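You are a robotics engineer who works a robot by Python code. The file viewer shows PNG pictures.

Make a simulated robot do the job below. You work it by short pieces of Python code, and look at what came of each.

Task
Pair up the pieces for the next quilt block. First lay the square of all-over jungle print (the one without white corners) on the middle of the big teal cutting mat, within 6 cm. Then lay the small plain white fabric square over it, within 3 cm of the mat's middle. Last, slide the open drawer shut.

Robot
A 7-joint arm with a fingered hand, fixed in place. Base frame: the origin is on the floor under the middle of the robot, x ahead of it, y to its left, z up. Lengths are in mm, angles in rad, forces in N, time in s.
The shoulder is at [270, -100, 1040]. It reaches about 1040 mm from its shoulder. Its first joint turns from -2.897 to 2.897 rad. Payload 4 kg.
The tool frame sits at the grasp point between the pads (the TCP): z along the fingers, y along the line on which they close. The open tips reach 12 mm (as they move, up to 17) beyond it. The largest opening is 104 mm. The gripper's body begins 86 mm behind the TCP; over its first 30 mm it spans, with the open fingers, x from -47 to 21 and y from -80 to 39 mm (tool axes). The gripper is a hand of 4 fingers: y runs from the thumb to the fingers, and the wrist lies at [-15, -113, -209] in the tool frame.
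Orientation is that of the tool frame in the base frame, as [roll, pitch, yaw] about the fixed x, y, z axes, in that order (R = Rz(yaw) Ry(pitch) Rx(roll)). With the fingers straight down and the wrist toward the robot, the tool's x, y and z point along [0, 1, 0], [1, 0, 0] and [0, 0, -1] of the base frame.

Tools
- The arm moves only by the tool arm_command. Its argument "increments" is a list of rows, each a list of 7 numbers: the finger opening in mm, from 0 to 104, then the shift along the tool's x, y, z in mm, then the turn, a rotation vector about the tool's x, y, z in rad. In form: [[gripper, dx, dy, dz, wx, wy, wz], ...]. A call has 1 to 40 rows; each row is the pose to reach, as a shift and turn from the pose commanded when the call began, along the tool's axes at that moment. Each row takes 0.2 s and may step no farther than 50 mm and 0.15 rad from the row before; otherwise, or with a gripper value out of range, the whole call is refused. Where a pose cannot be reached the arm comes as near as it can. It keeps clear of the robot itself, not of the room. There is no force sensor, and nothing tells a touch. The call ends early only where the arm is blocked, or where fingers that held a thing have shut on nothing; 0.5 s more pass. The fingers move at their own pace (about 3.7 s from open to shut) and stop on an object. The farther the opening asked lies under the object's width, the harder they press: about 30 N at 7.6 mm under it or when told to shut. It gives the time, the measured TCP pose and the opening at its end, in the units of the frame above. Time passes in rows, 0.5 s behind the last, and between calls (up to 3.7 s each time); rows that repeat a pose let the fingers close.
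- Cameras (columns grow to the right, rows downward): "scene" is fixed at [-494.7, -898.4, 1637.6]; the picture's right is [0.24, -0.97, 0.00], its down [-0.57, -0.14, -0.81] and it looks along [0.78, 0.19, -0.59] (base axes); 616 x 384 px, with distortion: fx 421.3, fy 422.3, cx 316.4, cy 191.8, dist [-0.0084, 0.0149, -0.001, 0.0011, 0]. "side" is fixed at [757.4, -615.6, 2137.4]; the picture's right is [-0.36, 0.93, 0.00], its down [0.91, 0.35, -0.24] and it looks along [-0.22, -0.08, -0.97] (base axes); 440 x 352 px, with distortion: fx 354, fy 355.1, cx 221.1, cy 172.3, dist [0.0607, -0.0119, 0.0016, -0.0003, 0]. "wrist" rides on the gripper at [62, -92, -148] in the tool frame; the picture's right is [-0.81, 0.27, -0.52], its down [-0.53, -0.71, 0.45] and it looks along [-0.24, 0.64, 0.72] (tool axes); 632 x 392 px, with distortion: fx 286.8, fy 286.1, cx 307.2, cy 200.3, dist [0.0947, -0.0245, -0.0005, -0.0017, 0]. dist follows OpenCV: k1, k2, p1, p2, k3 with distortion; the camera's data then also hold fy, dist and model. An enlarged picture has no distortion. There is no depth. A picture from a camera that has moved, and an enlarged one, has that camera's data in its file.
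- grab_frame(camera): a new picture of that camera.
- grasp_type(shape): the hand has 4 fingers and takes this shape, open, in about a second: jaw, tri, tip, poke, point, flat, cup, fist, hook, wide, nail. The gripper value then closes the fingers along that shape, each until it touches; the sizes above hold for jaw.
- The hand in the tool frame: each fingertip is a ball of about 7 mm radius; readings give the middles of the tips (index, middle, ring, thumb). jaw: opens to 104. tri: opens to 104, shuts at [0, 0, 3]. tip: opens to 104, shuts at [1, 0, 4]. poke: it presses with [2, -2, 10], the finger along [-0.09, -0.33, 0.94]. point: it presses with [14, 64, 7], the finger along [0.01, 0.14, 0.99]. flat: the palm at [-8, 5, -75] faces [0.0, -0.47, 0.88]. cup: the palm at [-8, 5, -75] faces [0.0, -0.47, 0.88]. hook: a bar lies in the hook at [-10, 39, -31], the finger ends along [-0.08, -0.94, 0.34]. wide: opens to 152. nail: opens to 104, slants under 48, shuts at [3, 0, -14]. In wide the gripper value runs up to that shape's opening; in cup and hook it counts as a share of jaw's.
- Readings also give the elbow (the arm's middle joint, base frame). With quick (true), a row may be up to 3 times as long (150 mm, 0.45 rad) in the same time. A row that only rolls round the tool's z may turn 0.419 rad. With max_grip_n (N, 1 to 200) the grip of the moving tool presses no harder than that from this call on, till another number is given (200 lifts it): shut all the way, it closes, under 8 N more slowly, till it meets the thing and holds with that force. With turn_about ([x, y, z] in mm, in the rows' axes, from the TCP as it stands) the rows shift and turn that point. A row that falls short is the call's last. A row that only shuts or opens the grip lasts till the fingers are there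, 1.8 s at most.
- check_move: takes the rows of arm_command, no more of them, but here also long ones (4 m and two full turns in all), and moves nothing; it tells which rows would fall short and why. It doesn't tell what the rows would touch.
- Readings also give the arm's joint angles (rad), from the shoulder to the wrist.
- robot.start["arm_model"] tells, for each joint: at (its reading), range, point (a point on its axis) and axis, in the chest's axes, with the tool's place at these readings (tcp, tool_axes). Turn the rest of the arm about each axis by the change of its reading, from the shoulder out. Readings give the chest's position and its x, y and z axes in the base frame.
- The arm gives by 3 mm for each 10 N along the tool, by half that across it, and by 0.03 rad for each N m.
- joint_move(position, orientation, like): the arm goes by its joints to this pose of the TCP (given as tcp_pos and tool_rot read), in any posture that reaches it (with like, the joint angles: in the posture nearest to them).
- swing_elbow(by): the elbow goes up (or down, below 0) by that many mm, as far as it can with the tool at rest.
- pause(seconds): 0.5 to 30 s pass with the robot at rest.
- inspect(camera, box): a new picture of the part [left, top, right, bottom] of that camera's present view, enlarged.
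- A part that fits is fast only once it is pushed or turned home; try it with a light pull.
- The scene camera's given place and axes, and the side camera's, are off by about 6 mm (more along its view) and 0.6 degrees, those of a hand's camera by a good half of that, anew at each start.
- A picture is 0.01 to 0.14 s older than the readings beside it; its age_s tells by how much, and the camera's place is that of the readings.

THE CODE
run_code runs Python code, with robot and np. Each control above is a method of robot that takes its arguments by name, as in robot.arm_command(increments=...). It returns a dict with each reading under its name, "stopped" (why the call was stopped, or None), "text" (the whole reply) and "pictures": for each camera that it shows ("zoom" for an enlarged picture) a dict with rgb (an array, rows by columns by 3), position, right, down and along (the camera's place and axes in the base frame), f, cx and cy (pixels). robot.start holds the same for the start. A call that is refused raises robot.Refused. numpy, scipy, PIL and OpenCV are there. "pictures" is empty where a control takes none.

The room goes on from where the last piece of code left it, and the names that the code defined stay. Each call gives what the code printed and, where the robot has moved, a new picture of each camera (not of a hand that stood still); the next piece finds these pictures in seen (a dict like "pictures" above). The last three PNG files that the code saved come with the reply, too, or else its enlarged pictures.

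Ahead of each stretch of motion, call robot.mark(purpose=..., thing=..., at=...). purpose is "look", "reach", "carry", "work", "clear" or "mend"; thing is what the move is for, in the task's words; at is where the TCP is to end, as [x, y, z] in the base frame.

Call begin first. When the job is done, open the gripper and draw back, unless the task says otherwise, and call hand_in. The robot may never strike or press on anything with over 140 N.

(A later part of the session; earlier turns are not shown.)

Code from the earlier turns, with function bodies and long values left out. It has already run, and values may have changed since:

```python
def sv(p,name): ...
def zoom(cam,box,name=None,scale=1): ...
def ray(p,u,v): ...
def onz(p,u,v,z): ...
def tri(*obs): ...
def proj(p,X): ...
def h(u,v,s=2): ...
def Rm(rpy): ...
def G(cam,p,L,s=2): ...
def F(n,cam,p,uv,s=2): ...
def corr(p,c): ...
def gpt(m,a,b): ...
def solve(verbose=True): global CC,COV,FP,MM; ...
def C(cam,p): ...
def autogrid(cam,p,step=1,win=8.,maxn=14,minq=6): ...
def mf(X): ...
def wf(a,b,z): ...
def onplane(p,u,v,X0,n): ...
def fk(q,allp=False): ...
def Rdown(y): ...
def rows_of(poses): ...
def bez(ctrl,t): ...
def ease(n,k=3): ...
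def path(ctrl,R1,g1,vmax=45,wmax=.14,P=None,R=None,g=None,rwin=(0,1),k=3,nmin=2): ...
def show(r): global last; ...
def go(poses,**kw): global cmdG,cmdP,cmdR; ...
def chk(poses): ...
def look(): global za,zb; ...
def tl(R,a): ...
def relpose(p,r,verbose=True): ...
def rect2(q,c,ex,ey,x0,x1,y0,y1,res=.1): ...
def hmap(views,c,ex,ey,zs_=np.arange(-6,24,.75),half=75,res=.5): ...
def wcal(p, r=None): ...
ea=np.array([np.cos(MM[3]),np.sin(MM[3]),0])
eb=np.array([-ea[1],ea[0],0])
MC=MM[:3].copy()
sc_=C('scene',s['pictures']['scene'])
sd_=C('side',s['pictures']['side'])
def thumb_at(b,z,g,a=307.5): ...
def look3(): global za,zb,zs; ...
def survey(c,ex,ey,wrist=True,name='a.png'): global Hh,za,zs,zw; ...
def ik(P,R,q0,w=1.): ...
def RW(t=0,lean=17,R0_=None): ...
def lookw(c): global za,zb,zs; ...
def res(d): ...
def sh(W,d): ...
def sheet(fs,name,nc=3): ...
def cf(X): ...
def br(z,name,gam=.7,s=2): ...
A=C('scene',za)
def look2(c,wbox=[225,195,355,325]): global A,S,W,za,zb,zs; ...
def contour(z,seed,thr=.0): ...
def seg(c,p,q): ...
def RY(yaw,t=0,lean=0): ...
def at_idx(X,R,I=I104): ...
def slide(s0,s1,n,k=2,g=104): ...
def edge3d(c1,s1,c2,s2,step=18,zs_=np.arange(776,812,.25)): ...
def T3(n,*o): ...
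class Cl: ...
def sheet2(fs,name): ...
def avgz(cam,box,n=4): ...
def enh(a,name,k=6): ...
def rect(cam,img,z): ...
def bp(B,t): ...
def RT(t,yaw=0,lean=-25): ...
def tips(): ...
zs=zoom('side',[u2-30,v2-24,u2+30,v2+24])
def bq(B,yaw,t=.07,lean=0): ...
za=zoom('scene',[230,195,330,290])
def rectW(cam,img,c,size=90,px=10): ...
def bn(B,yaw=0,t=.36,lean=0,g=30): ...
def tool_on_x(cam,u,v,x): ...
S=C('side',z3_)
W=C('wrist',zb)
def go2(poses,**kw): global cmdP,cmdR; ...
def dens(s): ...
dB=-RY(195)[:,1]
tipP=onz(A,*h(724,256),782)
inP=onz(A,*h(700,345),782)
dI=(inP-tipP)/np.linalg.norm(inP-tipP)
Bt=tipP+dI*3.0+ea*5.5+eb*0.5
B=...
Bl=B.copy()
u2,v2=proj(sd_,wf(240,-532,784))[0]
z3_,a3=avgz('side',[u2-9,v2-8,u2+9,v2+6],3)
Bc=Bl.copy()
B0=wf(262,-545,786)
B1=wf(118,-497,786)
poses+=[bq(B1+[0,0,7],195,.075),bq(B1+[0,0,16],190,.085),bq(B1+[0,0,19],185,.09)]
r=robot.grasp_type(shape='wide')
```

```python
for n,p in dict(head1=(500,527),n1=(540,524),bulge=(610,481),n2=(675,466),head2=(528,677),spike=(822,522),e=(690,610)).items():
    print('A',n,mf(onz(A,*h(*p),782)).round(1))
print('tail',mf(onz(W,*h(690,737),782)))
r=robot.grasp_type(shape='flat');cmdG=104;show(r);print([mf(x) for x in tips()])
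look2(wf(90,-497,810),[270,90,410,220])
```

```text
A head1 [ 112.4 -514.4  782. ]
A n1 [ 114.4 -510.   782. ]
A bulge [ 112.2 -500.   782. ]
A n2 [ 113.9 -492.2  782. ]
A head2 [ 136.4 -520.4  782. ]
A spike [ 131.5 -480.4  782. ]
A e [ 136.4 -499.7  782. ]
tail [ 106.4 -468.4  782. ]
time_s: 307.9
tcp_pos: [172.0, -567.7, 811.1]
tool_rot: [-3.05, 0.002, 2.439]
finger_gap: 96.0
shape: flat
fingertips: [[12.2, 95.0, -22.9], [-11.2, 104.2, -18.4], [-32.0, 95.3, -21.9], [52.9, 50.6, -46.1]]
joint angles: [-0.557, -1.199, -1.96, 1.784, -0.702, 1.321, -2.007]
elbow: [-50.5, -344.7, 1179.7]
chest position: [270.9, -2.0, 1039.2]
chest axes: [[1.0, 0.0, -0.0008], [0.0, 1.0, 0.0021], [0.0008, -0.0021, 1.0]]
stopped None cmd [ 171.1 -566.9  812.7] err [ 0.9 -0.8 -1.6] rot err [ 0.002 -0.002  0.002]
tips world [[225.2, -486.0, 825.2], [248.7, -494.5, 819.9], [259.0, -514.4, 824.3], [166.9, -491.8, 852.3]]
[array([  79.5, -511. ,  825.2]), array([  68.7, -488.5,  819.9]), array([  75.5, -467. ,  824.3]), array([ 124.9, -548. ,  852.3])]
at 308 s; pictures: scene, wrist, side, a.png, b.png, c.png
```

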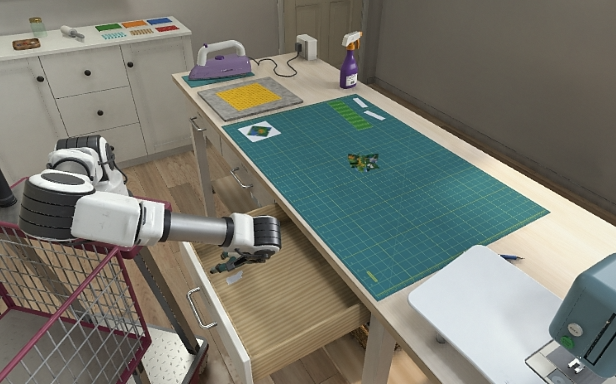

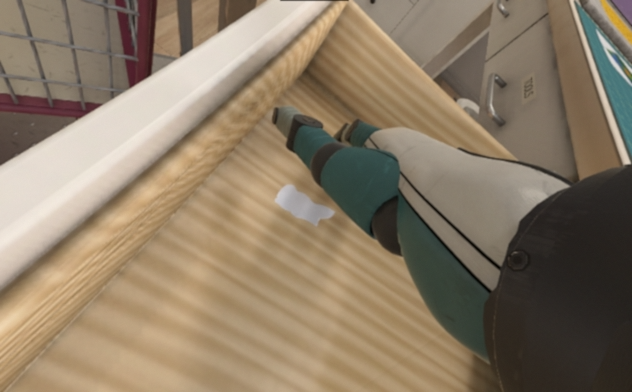

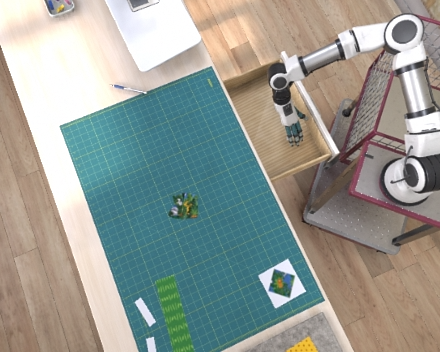

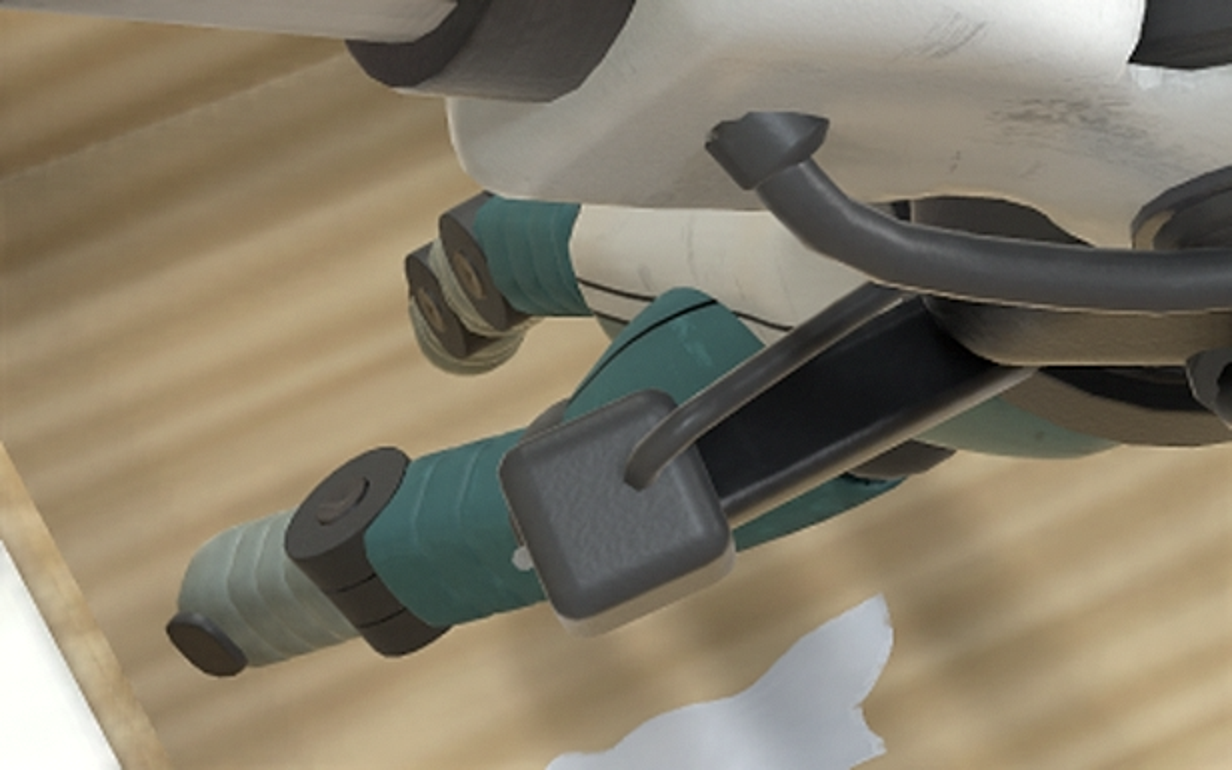

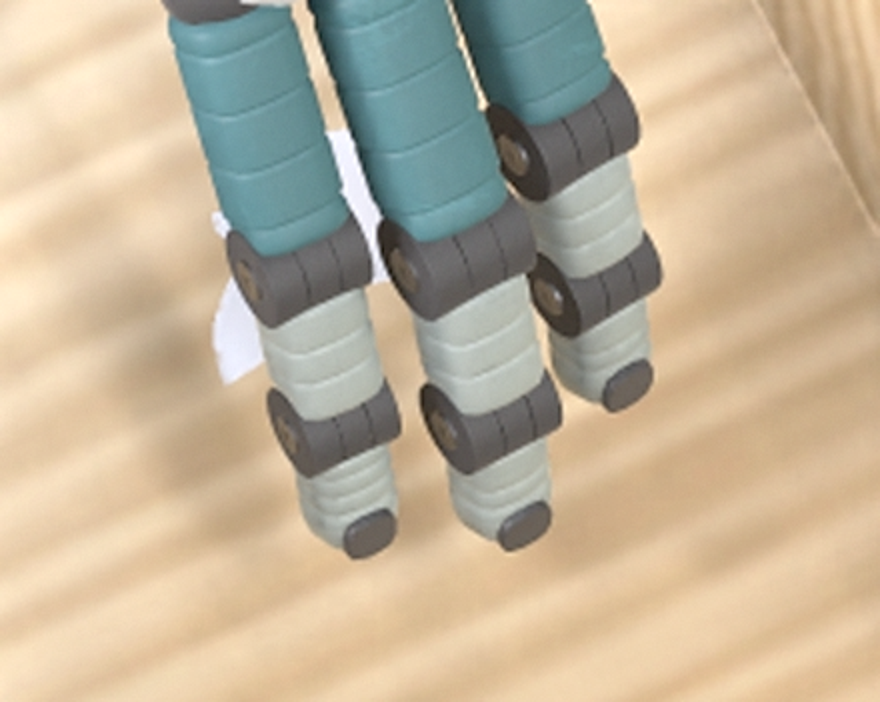

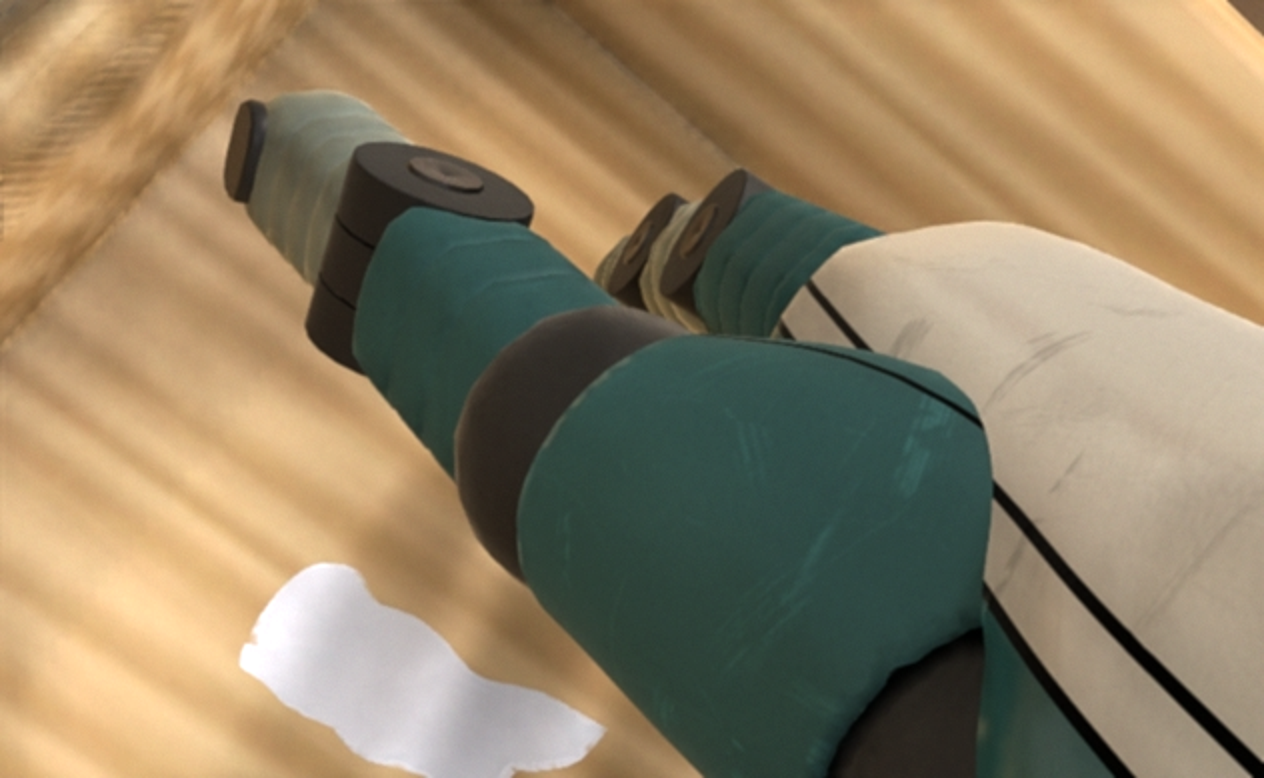

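```python
FB=np.array([-11.2,104.2,-18.4])
def bf(B,t,yaw=188,lean=0): R=RY(yaw,t,lean);return (np.array(B)-R@FB,R,104)
seq=[(76,-490,815,.13),(88,-493,805,.19),(97,-495,795,.24),(101,-495.5,786,.28),(106,-495.3,777,.32),(113,-494.8,769,.35),(121,-494,765,.37),(128,-493.3,764,.38)]
poses=[bf(wf(a_,b_,z_),t_) for a_,b_,z_,t_ in seq]
chk(poses)
robot.mark(purpose='work',thing='small plain white fabric square',at=list(map(float,poses[-1][0])))
go2(poses,max_grip_n=1)
look2(wf(118,-495,787),[290,110,390,200])
```

```text
8 every row is in reach
fingertips at the last pose, as now bent (base frame): [[181.0, -524.0, 771.0], [203.0, -533.0, 763.0], [216.0, -551.0, 770.0], [129.0, -526.0, 809.0]]
time_s: 310.0
tcp_pos: [135.9, -603.6, 792.5]
tool_rot: [-2.835, 0.014, 2.496]
finger_gap: 0.1
shape: flat
fingertips: [[12.4, 97.9, -27.5], [-11.7, 113.0, -29.2], [-33.2, 99.3, -26.9], [39.8, 56.6, -46.4]]
joint angles: [-0.571, -1.168, -2.011, 1.782, -0.873, 1.206, -2.042]
elbow: [-42.9, -343.0, 1191.0]
joints allow a turn about the tool's z of: [6.283, -1.92]
chest position: [271.2, -1.0, 1039.2]
chest axes: [[1.0, 0.0001, -0.0008], [-0.0001, 1.0, 0.0011], [0.0008, -0.0011, 1.0]]
stopped None cmd [ 131.7 -608.6  785.6] err [4.2 5.  6.9] rot err [-0.073 -0.014  0.002]
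tips world [[187.2, -515.0, 789.0], [215.4, -517.6, 786.4], [224.3, -541.5, 788.6], [144.7, -525.1, 819.1]]
[array([ 126.8, -517.2,  789. ]), array([ 108.6, -495.5,  786.4]), array([ 119.2, -472.3,  788.6]), array([ 164.1, -540. ,  819.1])]
at 310 s; pictures: scene, wrist, side, a.png, b.png, c.png
```

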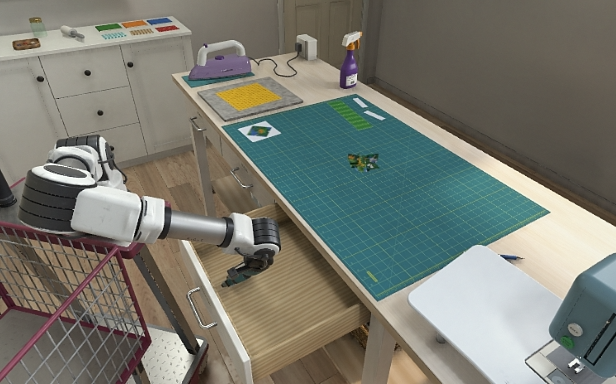

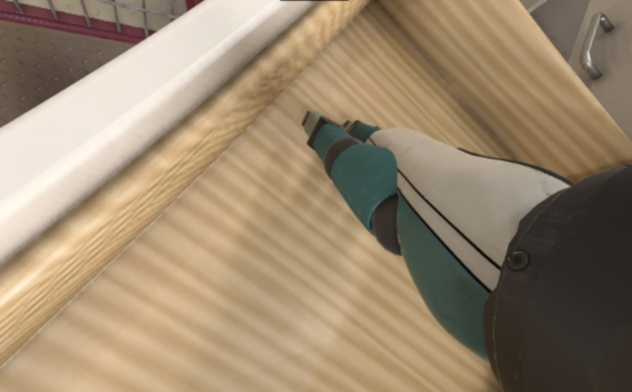

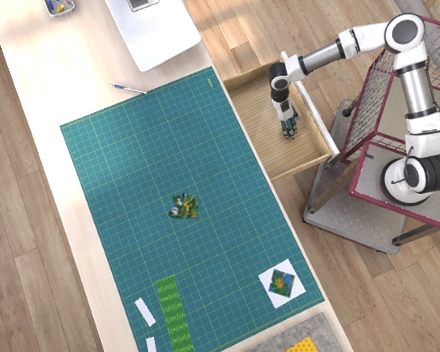

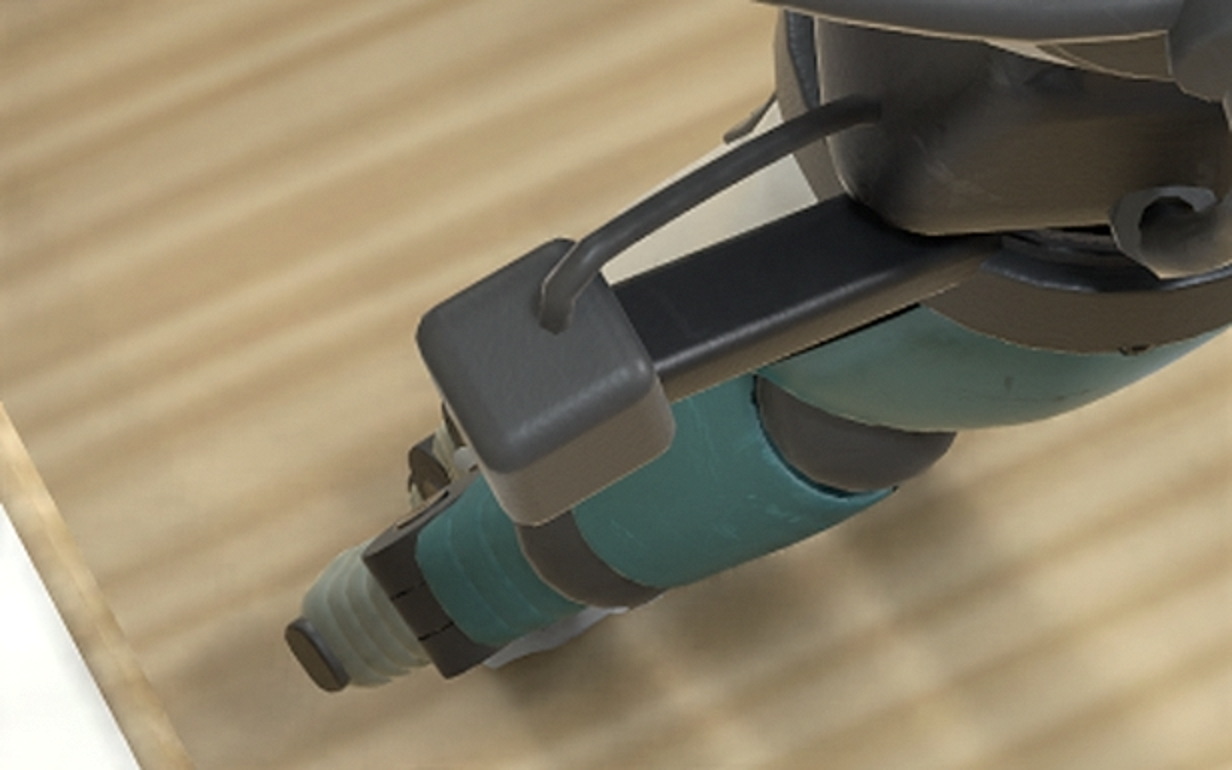

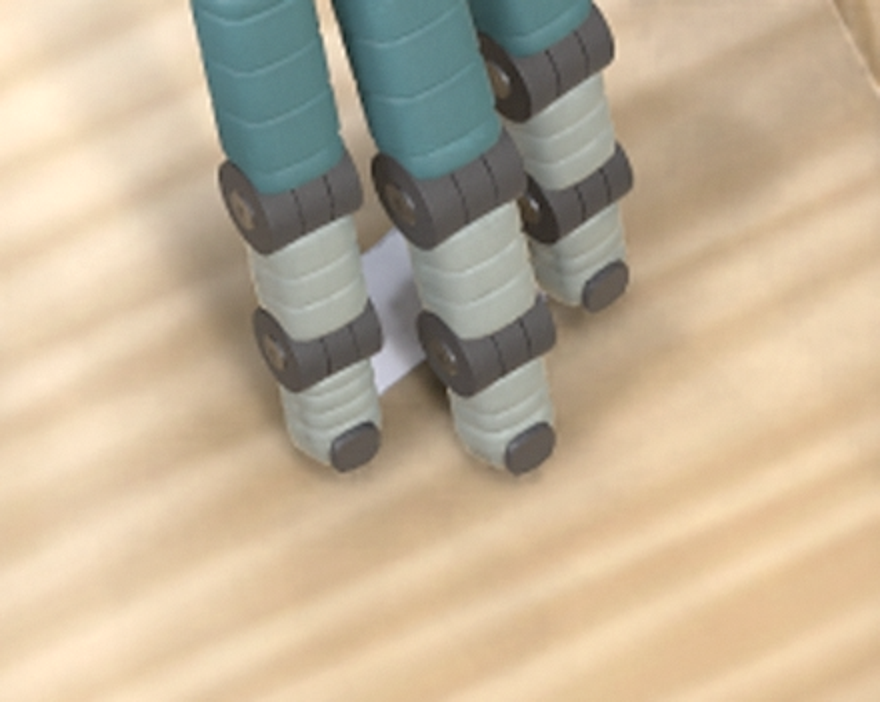

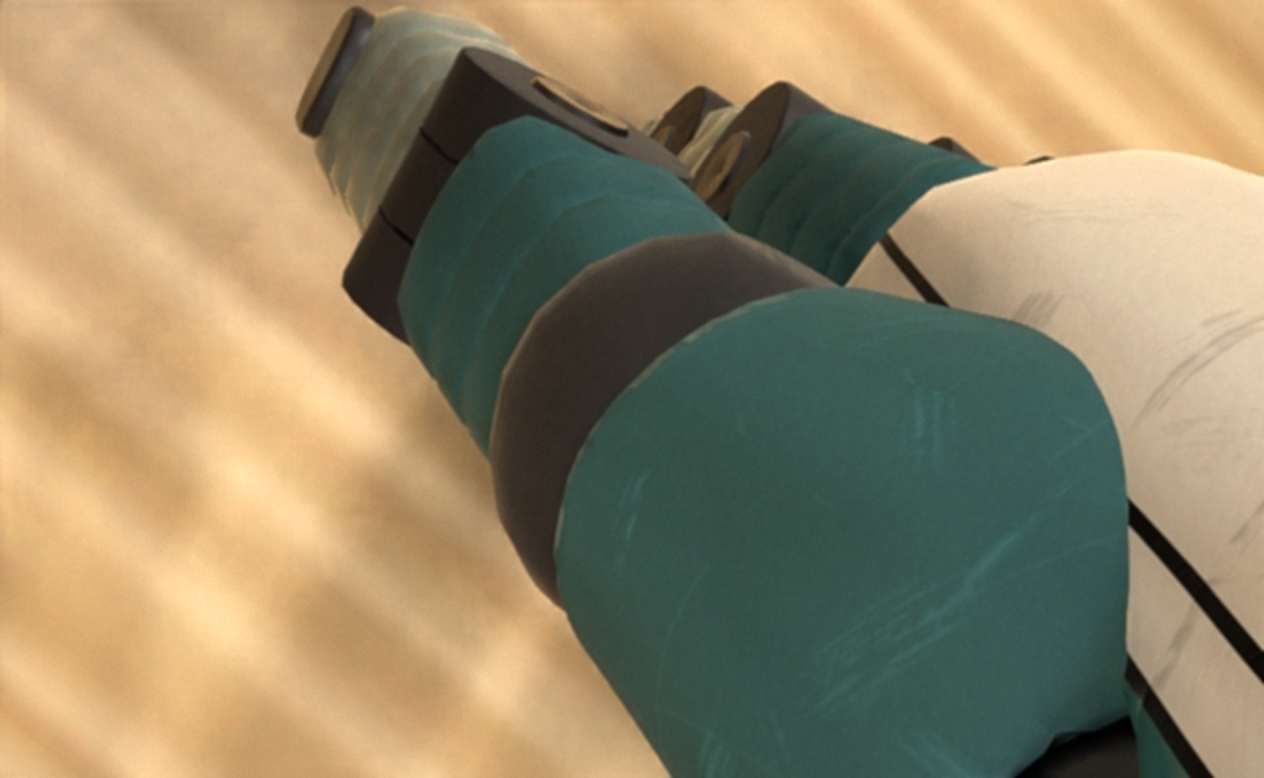

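```python
from PIL import Image
r1=robot.grab_frame(camera='scene');r2=robot.grab_frame(camera='side');r3=robot.grab_frame(camera='wrist')
Image.fromarray(r1['pictures']['scene']['rgb']).resize((1540,960),Image.LANCZOS).save('a.png')
Image.fromarray(r2['pictures']['side']['rgb']).resize((1320,1056),Image.LANCZOS).save('b.png')
Image.fromarray(r3['pictures']['wrist']['rgb']).resize((1264,784),Image.LANCZOS).save('c.png')
```

```text
at 310 s; pictures: a.png, b.png, c.png
```

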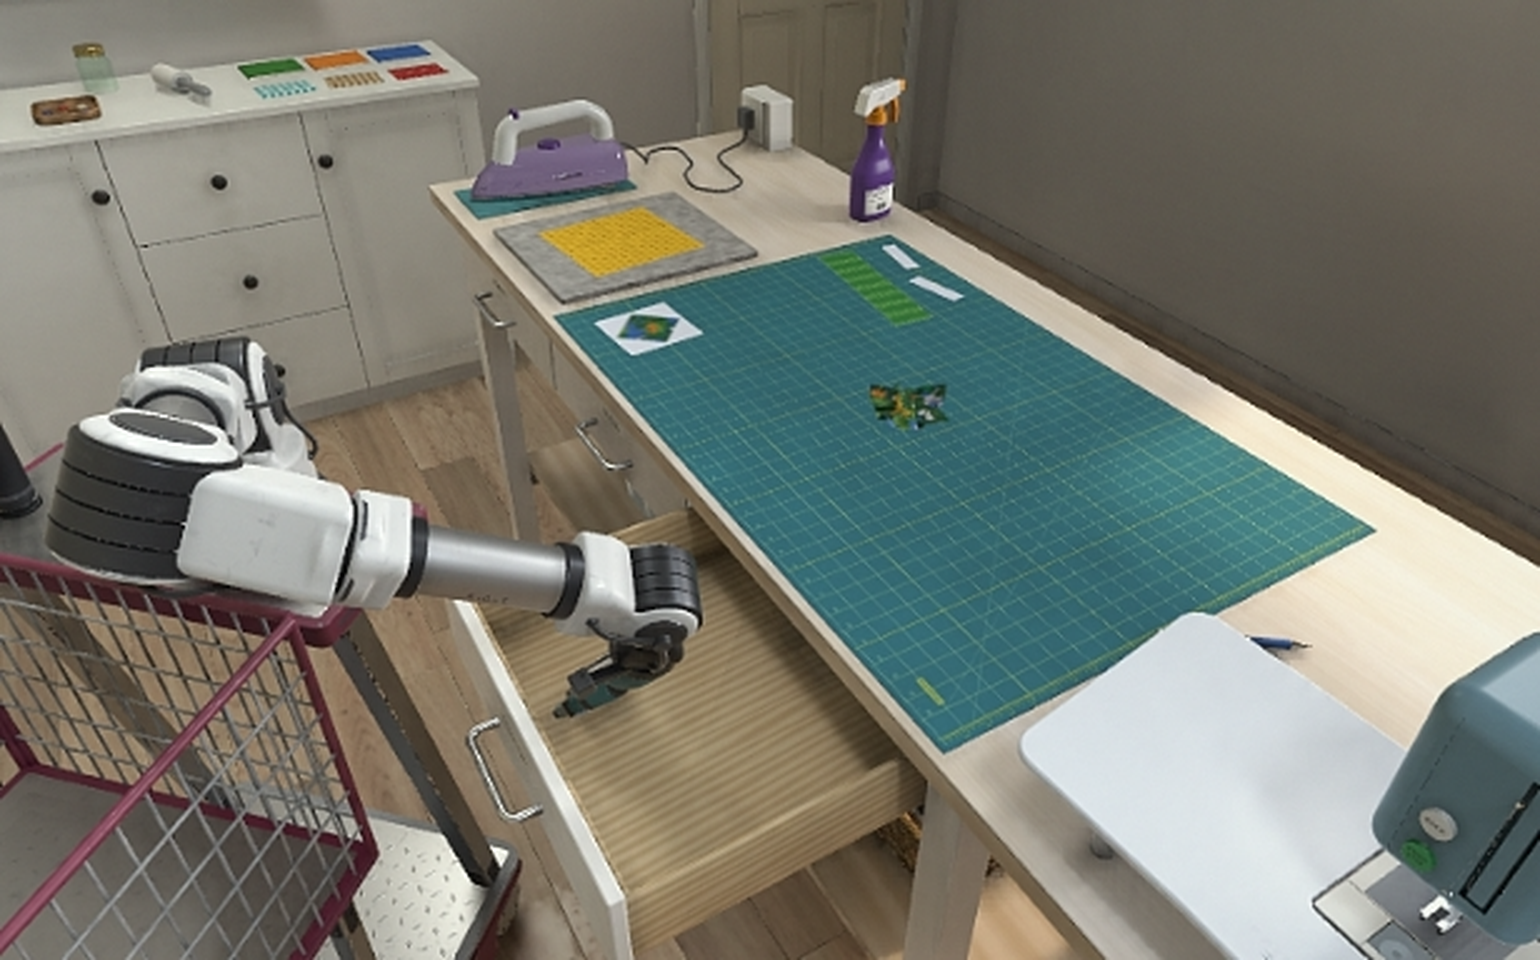

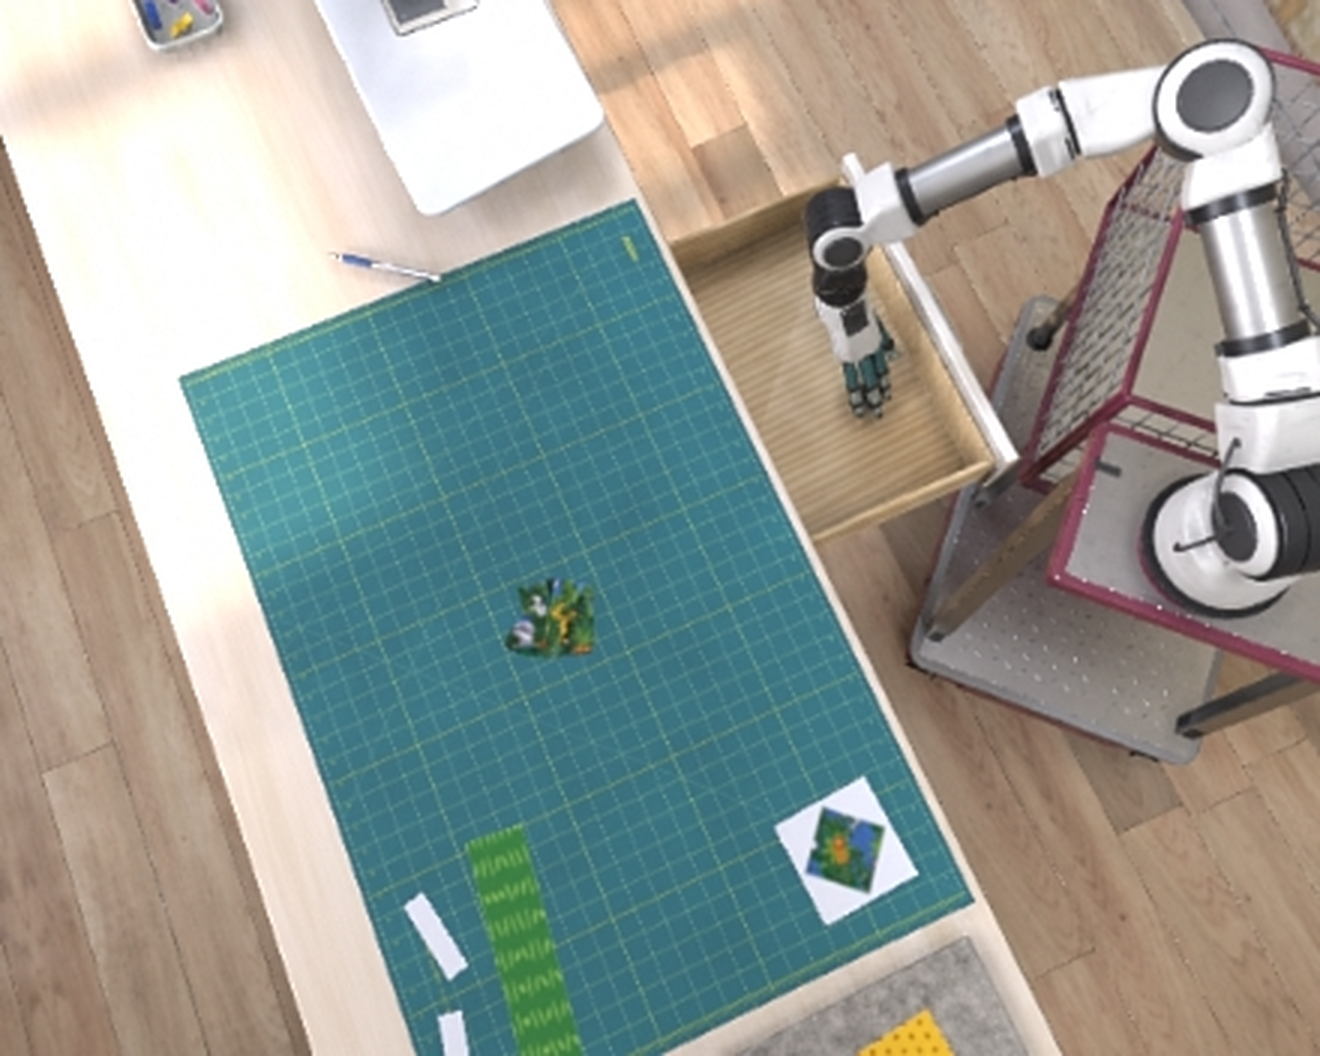

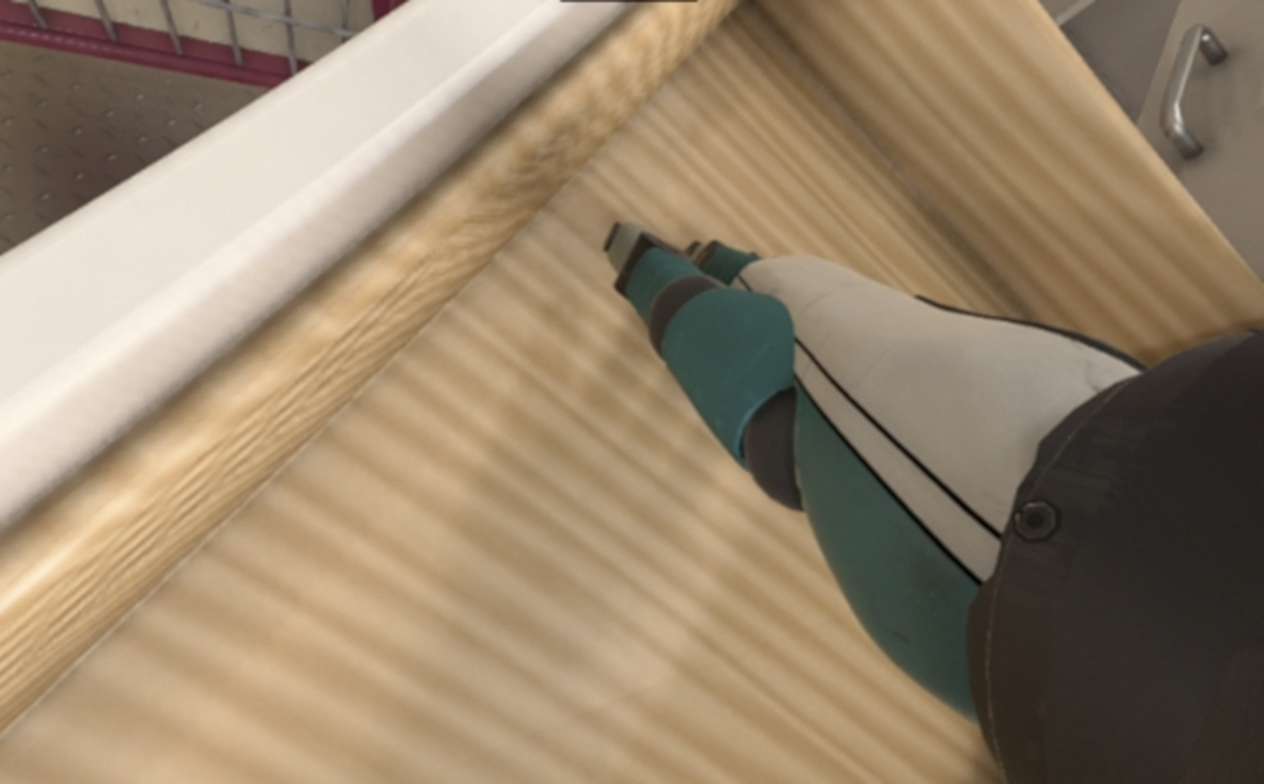

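```python
ps=[]
for s in np.linspace(0,1,8)[1:]:
    ps.append(bf(wf(128+22*s,-493.3+3*s,764+9*s),.38+.36*s))
for s in np.linspace(0,1,5)[1:]:
    ps.append(bf(wf(150+22*s,-490.3+3*s,773+34*s**1.3),.74+.12*s))
print(chk(ps))
robot.mark(purpose='mend',thing='small plain white fabric square',at=[float(x) for x in ps[-1][0]])
r=go2(ps,max_grip_n=1)
look2(wf(165,-492,783),[250,60,450,220])
```

```text
11 every row is in reach
fingertips at the last pose, as now bent (base frame): [[159.0, -552.0, 816.0], [184.0, -558.0, 807.0], [195.0, -579.0, 816.0], [130.0, -544.0, 861.0]]
{'stopped': None, 'text': 'every row is in reach\nfingertips at the last pose, as now bent (base frame): [[159.0, -552.0, 816.0], [184.0, -558.0, 807.0], [195.0, -579.0, 816.0], [130.0, -544.0, 861.0]]', 'every row is in reach': '', 'fingertips at the last pose, as now bent (base frame)': [[159.0, -552.0, 816.0], [184.0, -558.0, 807.0], [195.0, -579.0, 816.0], [130.0, -544.0, 861.0]], 'pictures': {}}
time_s: 312.8
tcp_pos: [119.0, -626.0, 874.0]
tool_rot: [-2.285, -0.001, 2.495]
finger_gap: 95.8
shape: flat
fingertips: [[12.0, 96.2, -24.2], [-11.4, 102.8, -16.2], [-33.5, 98.0, -23.7], [41.2, 56.6, -47.2]]
joint angles: [-0.552, -0.841, -2.026, 2.072, -1.271, 0.881, -1.646]
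elbow: [10.7, -300.9, 1309.5]
joints allow a turn about the tool's z of: [0.698, -2.618]
chest position: [270.2, -2.2, 1038.7]
chest axes: [[1.0, 0.0, -0.0009], [0.0, 1.0, 0.002], [0.0009, -0.002, 1.0]]
stopped None cmd [ 117.8 -626.6  874. ] err [1.2 0.6 0. ] rot err [-0.003 -0.001 -0.002]
tips world [[158.4, -553.8, 817.2], [176.0, -569.3, 806.9], [195.2, -580.6, 815.4], [129.9, -543.1, 862.2]]
[array([ 174.7, -510. ,  817.2]), array([ 173.1, -486.6,  806.9]), array([ 167.4, -465.1,  815.4]), array([ 187.3, -537.7,  862.2])]
at 313 s; pictures: scene, wrist, side, a.png, b.png, c.png
```

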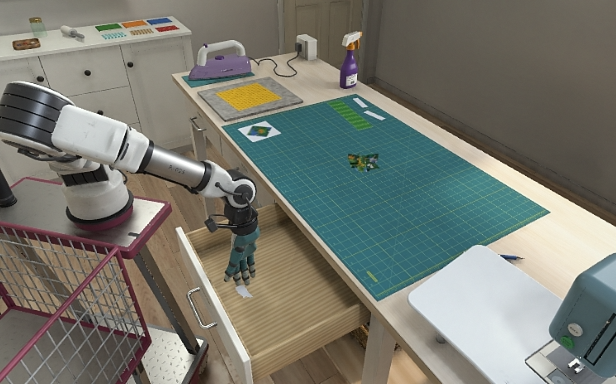

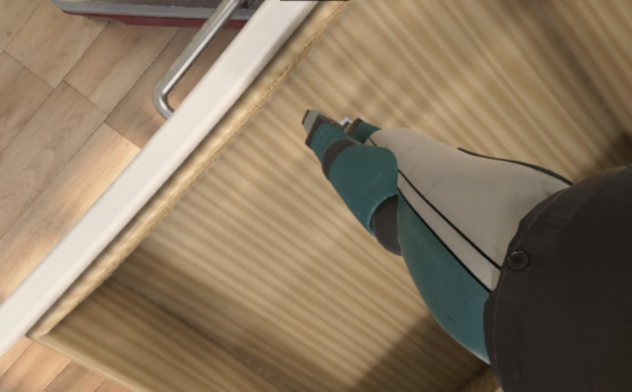

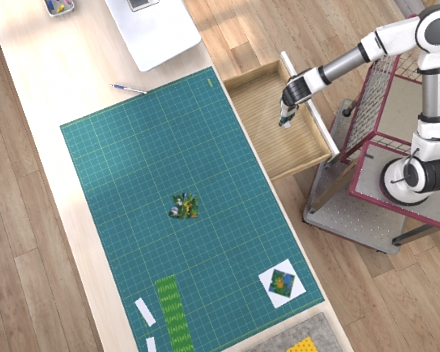

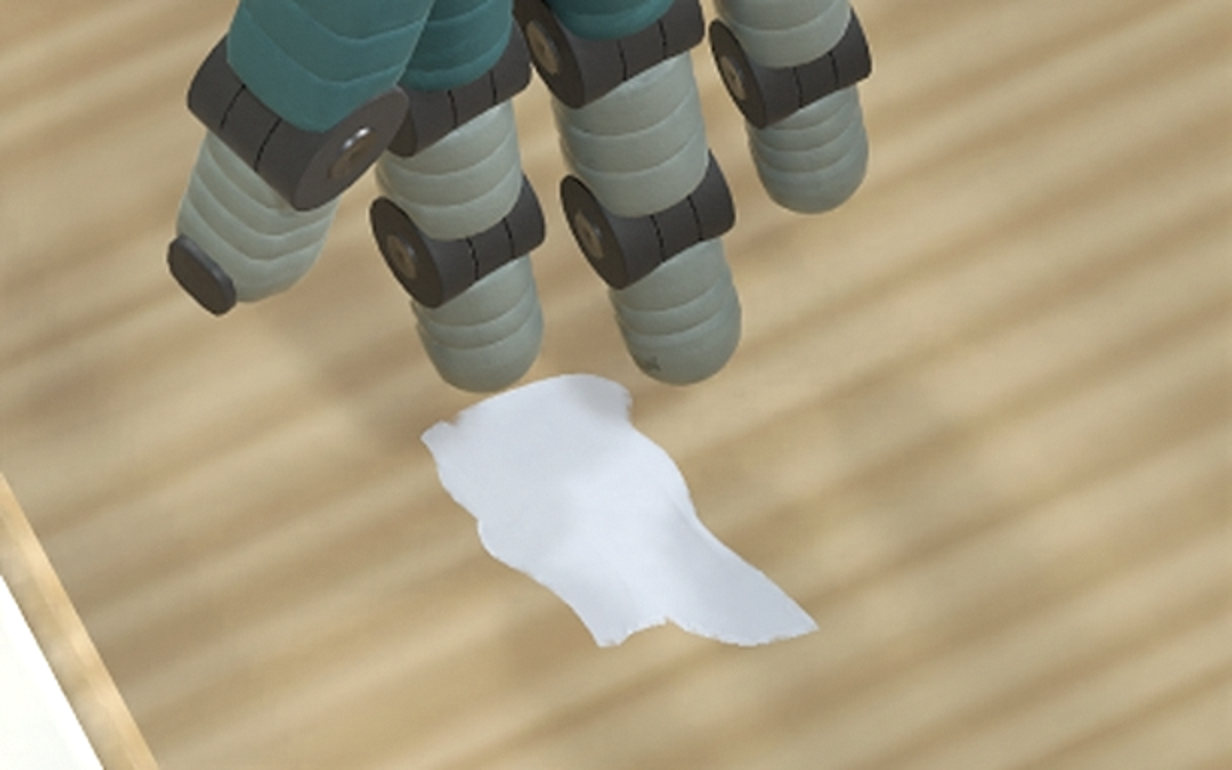

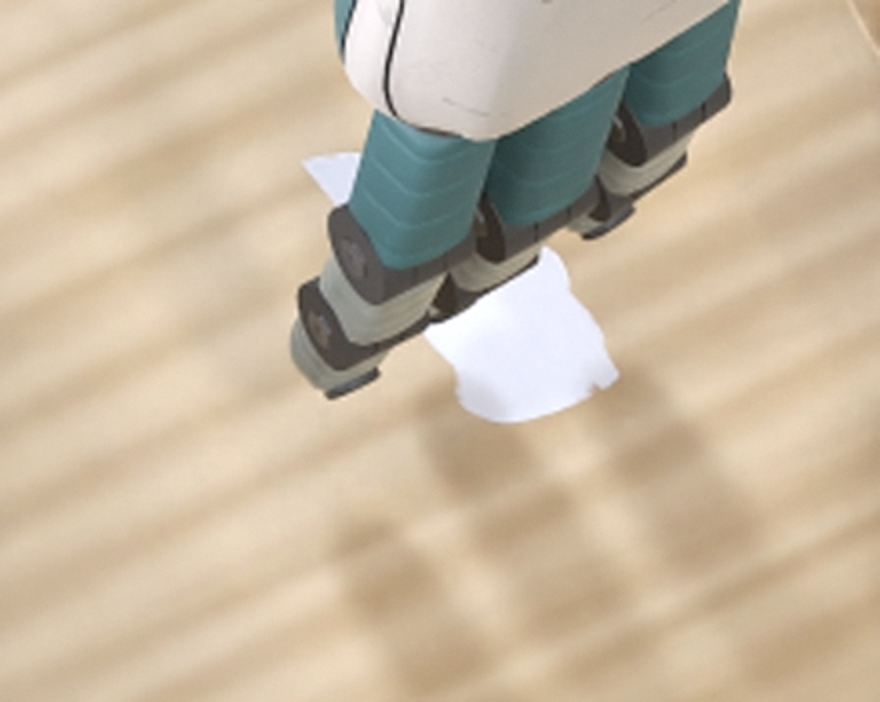

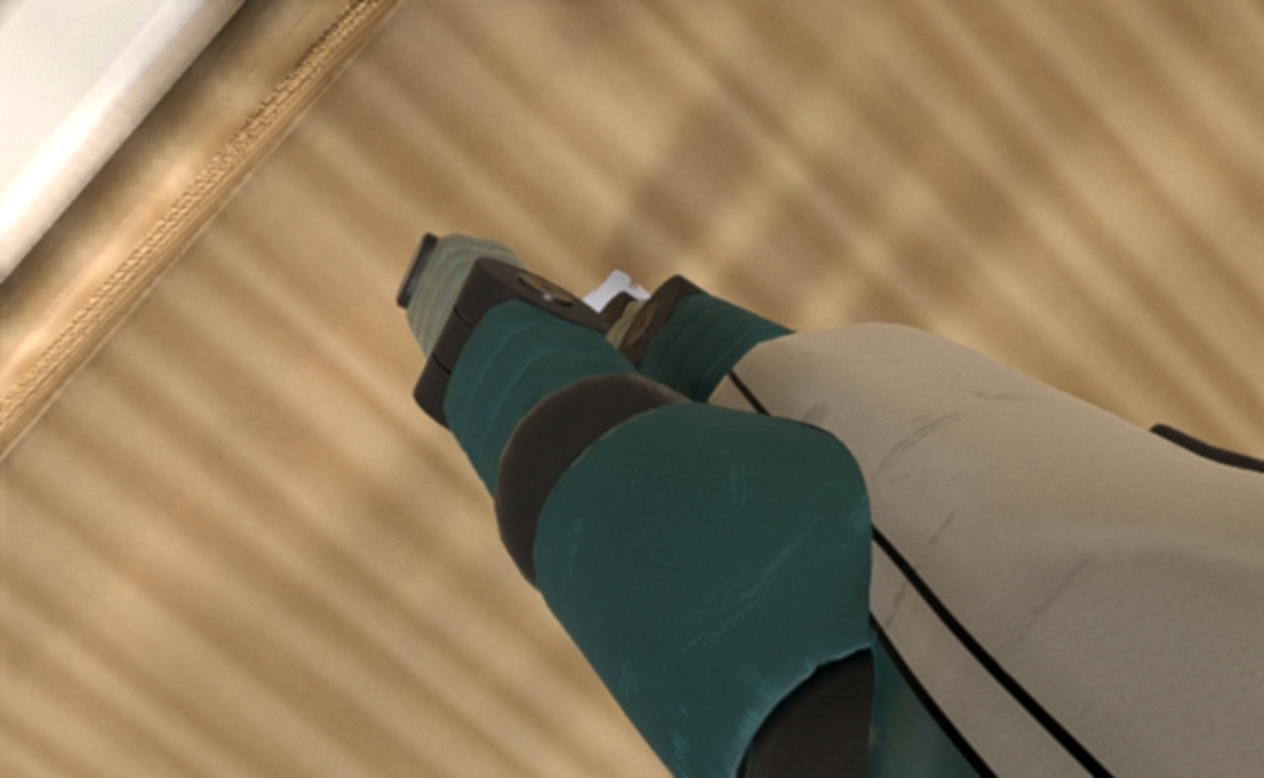

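```python
c=wf(165,-492,783)
u,v=proj(sc_,c)[0]
z,a=avgz('scene',[u-18,v-6,u+18,v+17],4);enh(a,'a.png',6);A2=C('scene',z)
```

```text
at 313 s; pictures: a.png
```

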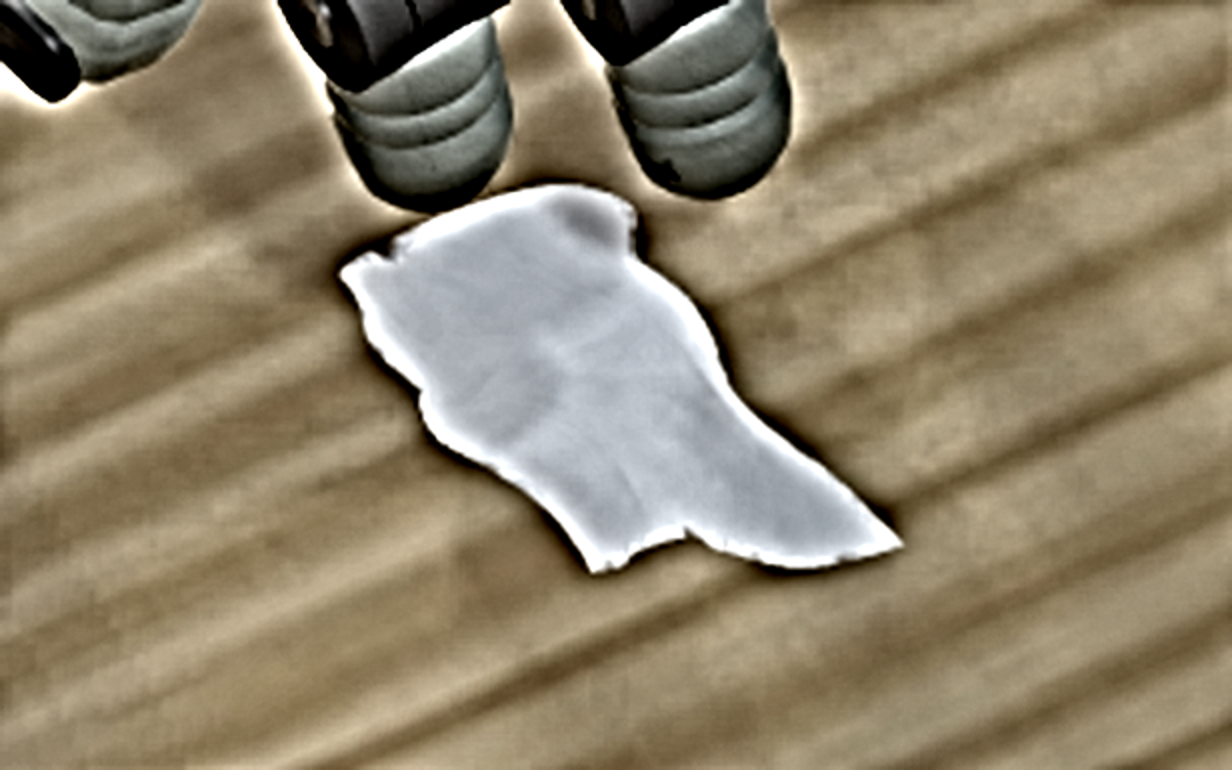

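```python
T3('tip',(A,420,438),(S,619,376));T3('notch',(A,456,424),(S,594,383));T3('tail',(A,819,628),(S,303,162))
ca=contour(za,(580,500),.95);cs=contour(zs,(530,350),.97)
s1=seg(ca,(456,424),(690,505));s2=seg(cs,(594,383),(428,330))
edge3d(A,s1,S,s2,step=18)
for p in [(420,438),(480,525),(600,645),(668,622),(819,628),(695,510),(630,420),(630,392),(575,375)]:
    print(p,mf(onz(A,*h(*p),783)))
```

```text
tip [ 155.9 -514.2  781.6] [0.1, 0.1]
notch [ 156.4 -510.   782.1] [0.1, 0.1]
tail [ 206.  -485.7  781.9] [0.2, 0.2]
[ 156.4 -509.9  782. ] 0.6
[ 155.  -507.5  782. ] 0.5
[ 154.8 -505.2  782. ] 0.4
[ 154.9 -502.9  782. ] 0.4
[ 155.1 -500.7  782. ] 0.2
[ 155.4 -498.5  782. ] 0.4
[ 155.9 -496.4  782. ] 0.7
[ 156.8 -494.5  782. ] 0.1
[ 158.2 -492.7  782. ] 0.7
[ 160.  -491.2  782. ] 0.9
[ 163.7 -491.2  783. ] 0.4
[ 165.6 -492.1  782.2] 0.1
[ 168.4 -491.9  782. ] 0.6
[ 171.3 -490.9  782. ] 0.7
[ 174.5 -490.2  782. ] 2.7
[ 175.8 -489.6  779.8] 12.9
[ 177.  -489.5  777.8] 19.1
(420, 438) [ 157.  -514.6  783. ]
(480, 525) [ 172.9 -513.6  783. ]
(600, 645) [ 196.4 -508.6  783. ]
(668, 622) [ 197.3 -500.5  783. ]
(819, 628) [ 207.  -485.8  783. ]
(695, 510) [ 183.6 -491.1  783. ]
(630, 420) [ 167.1 -492.1  783. ]
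(630, 392) [ 163.1 -490.4  783. ]
(575, 375) [ 157.4 -495.   783. ]
at 313 s; pictures: none, as the robot has not moved
```

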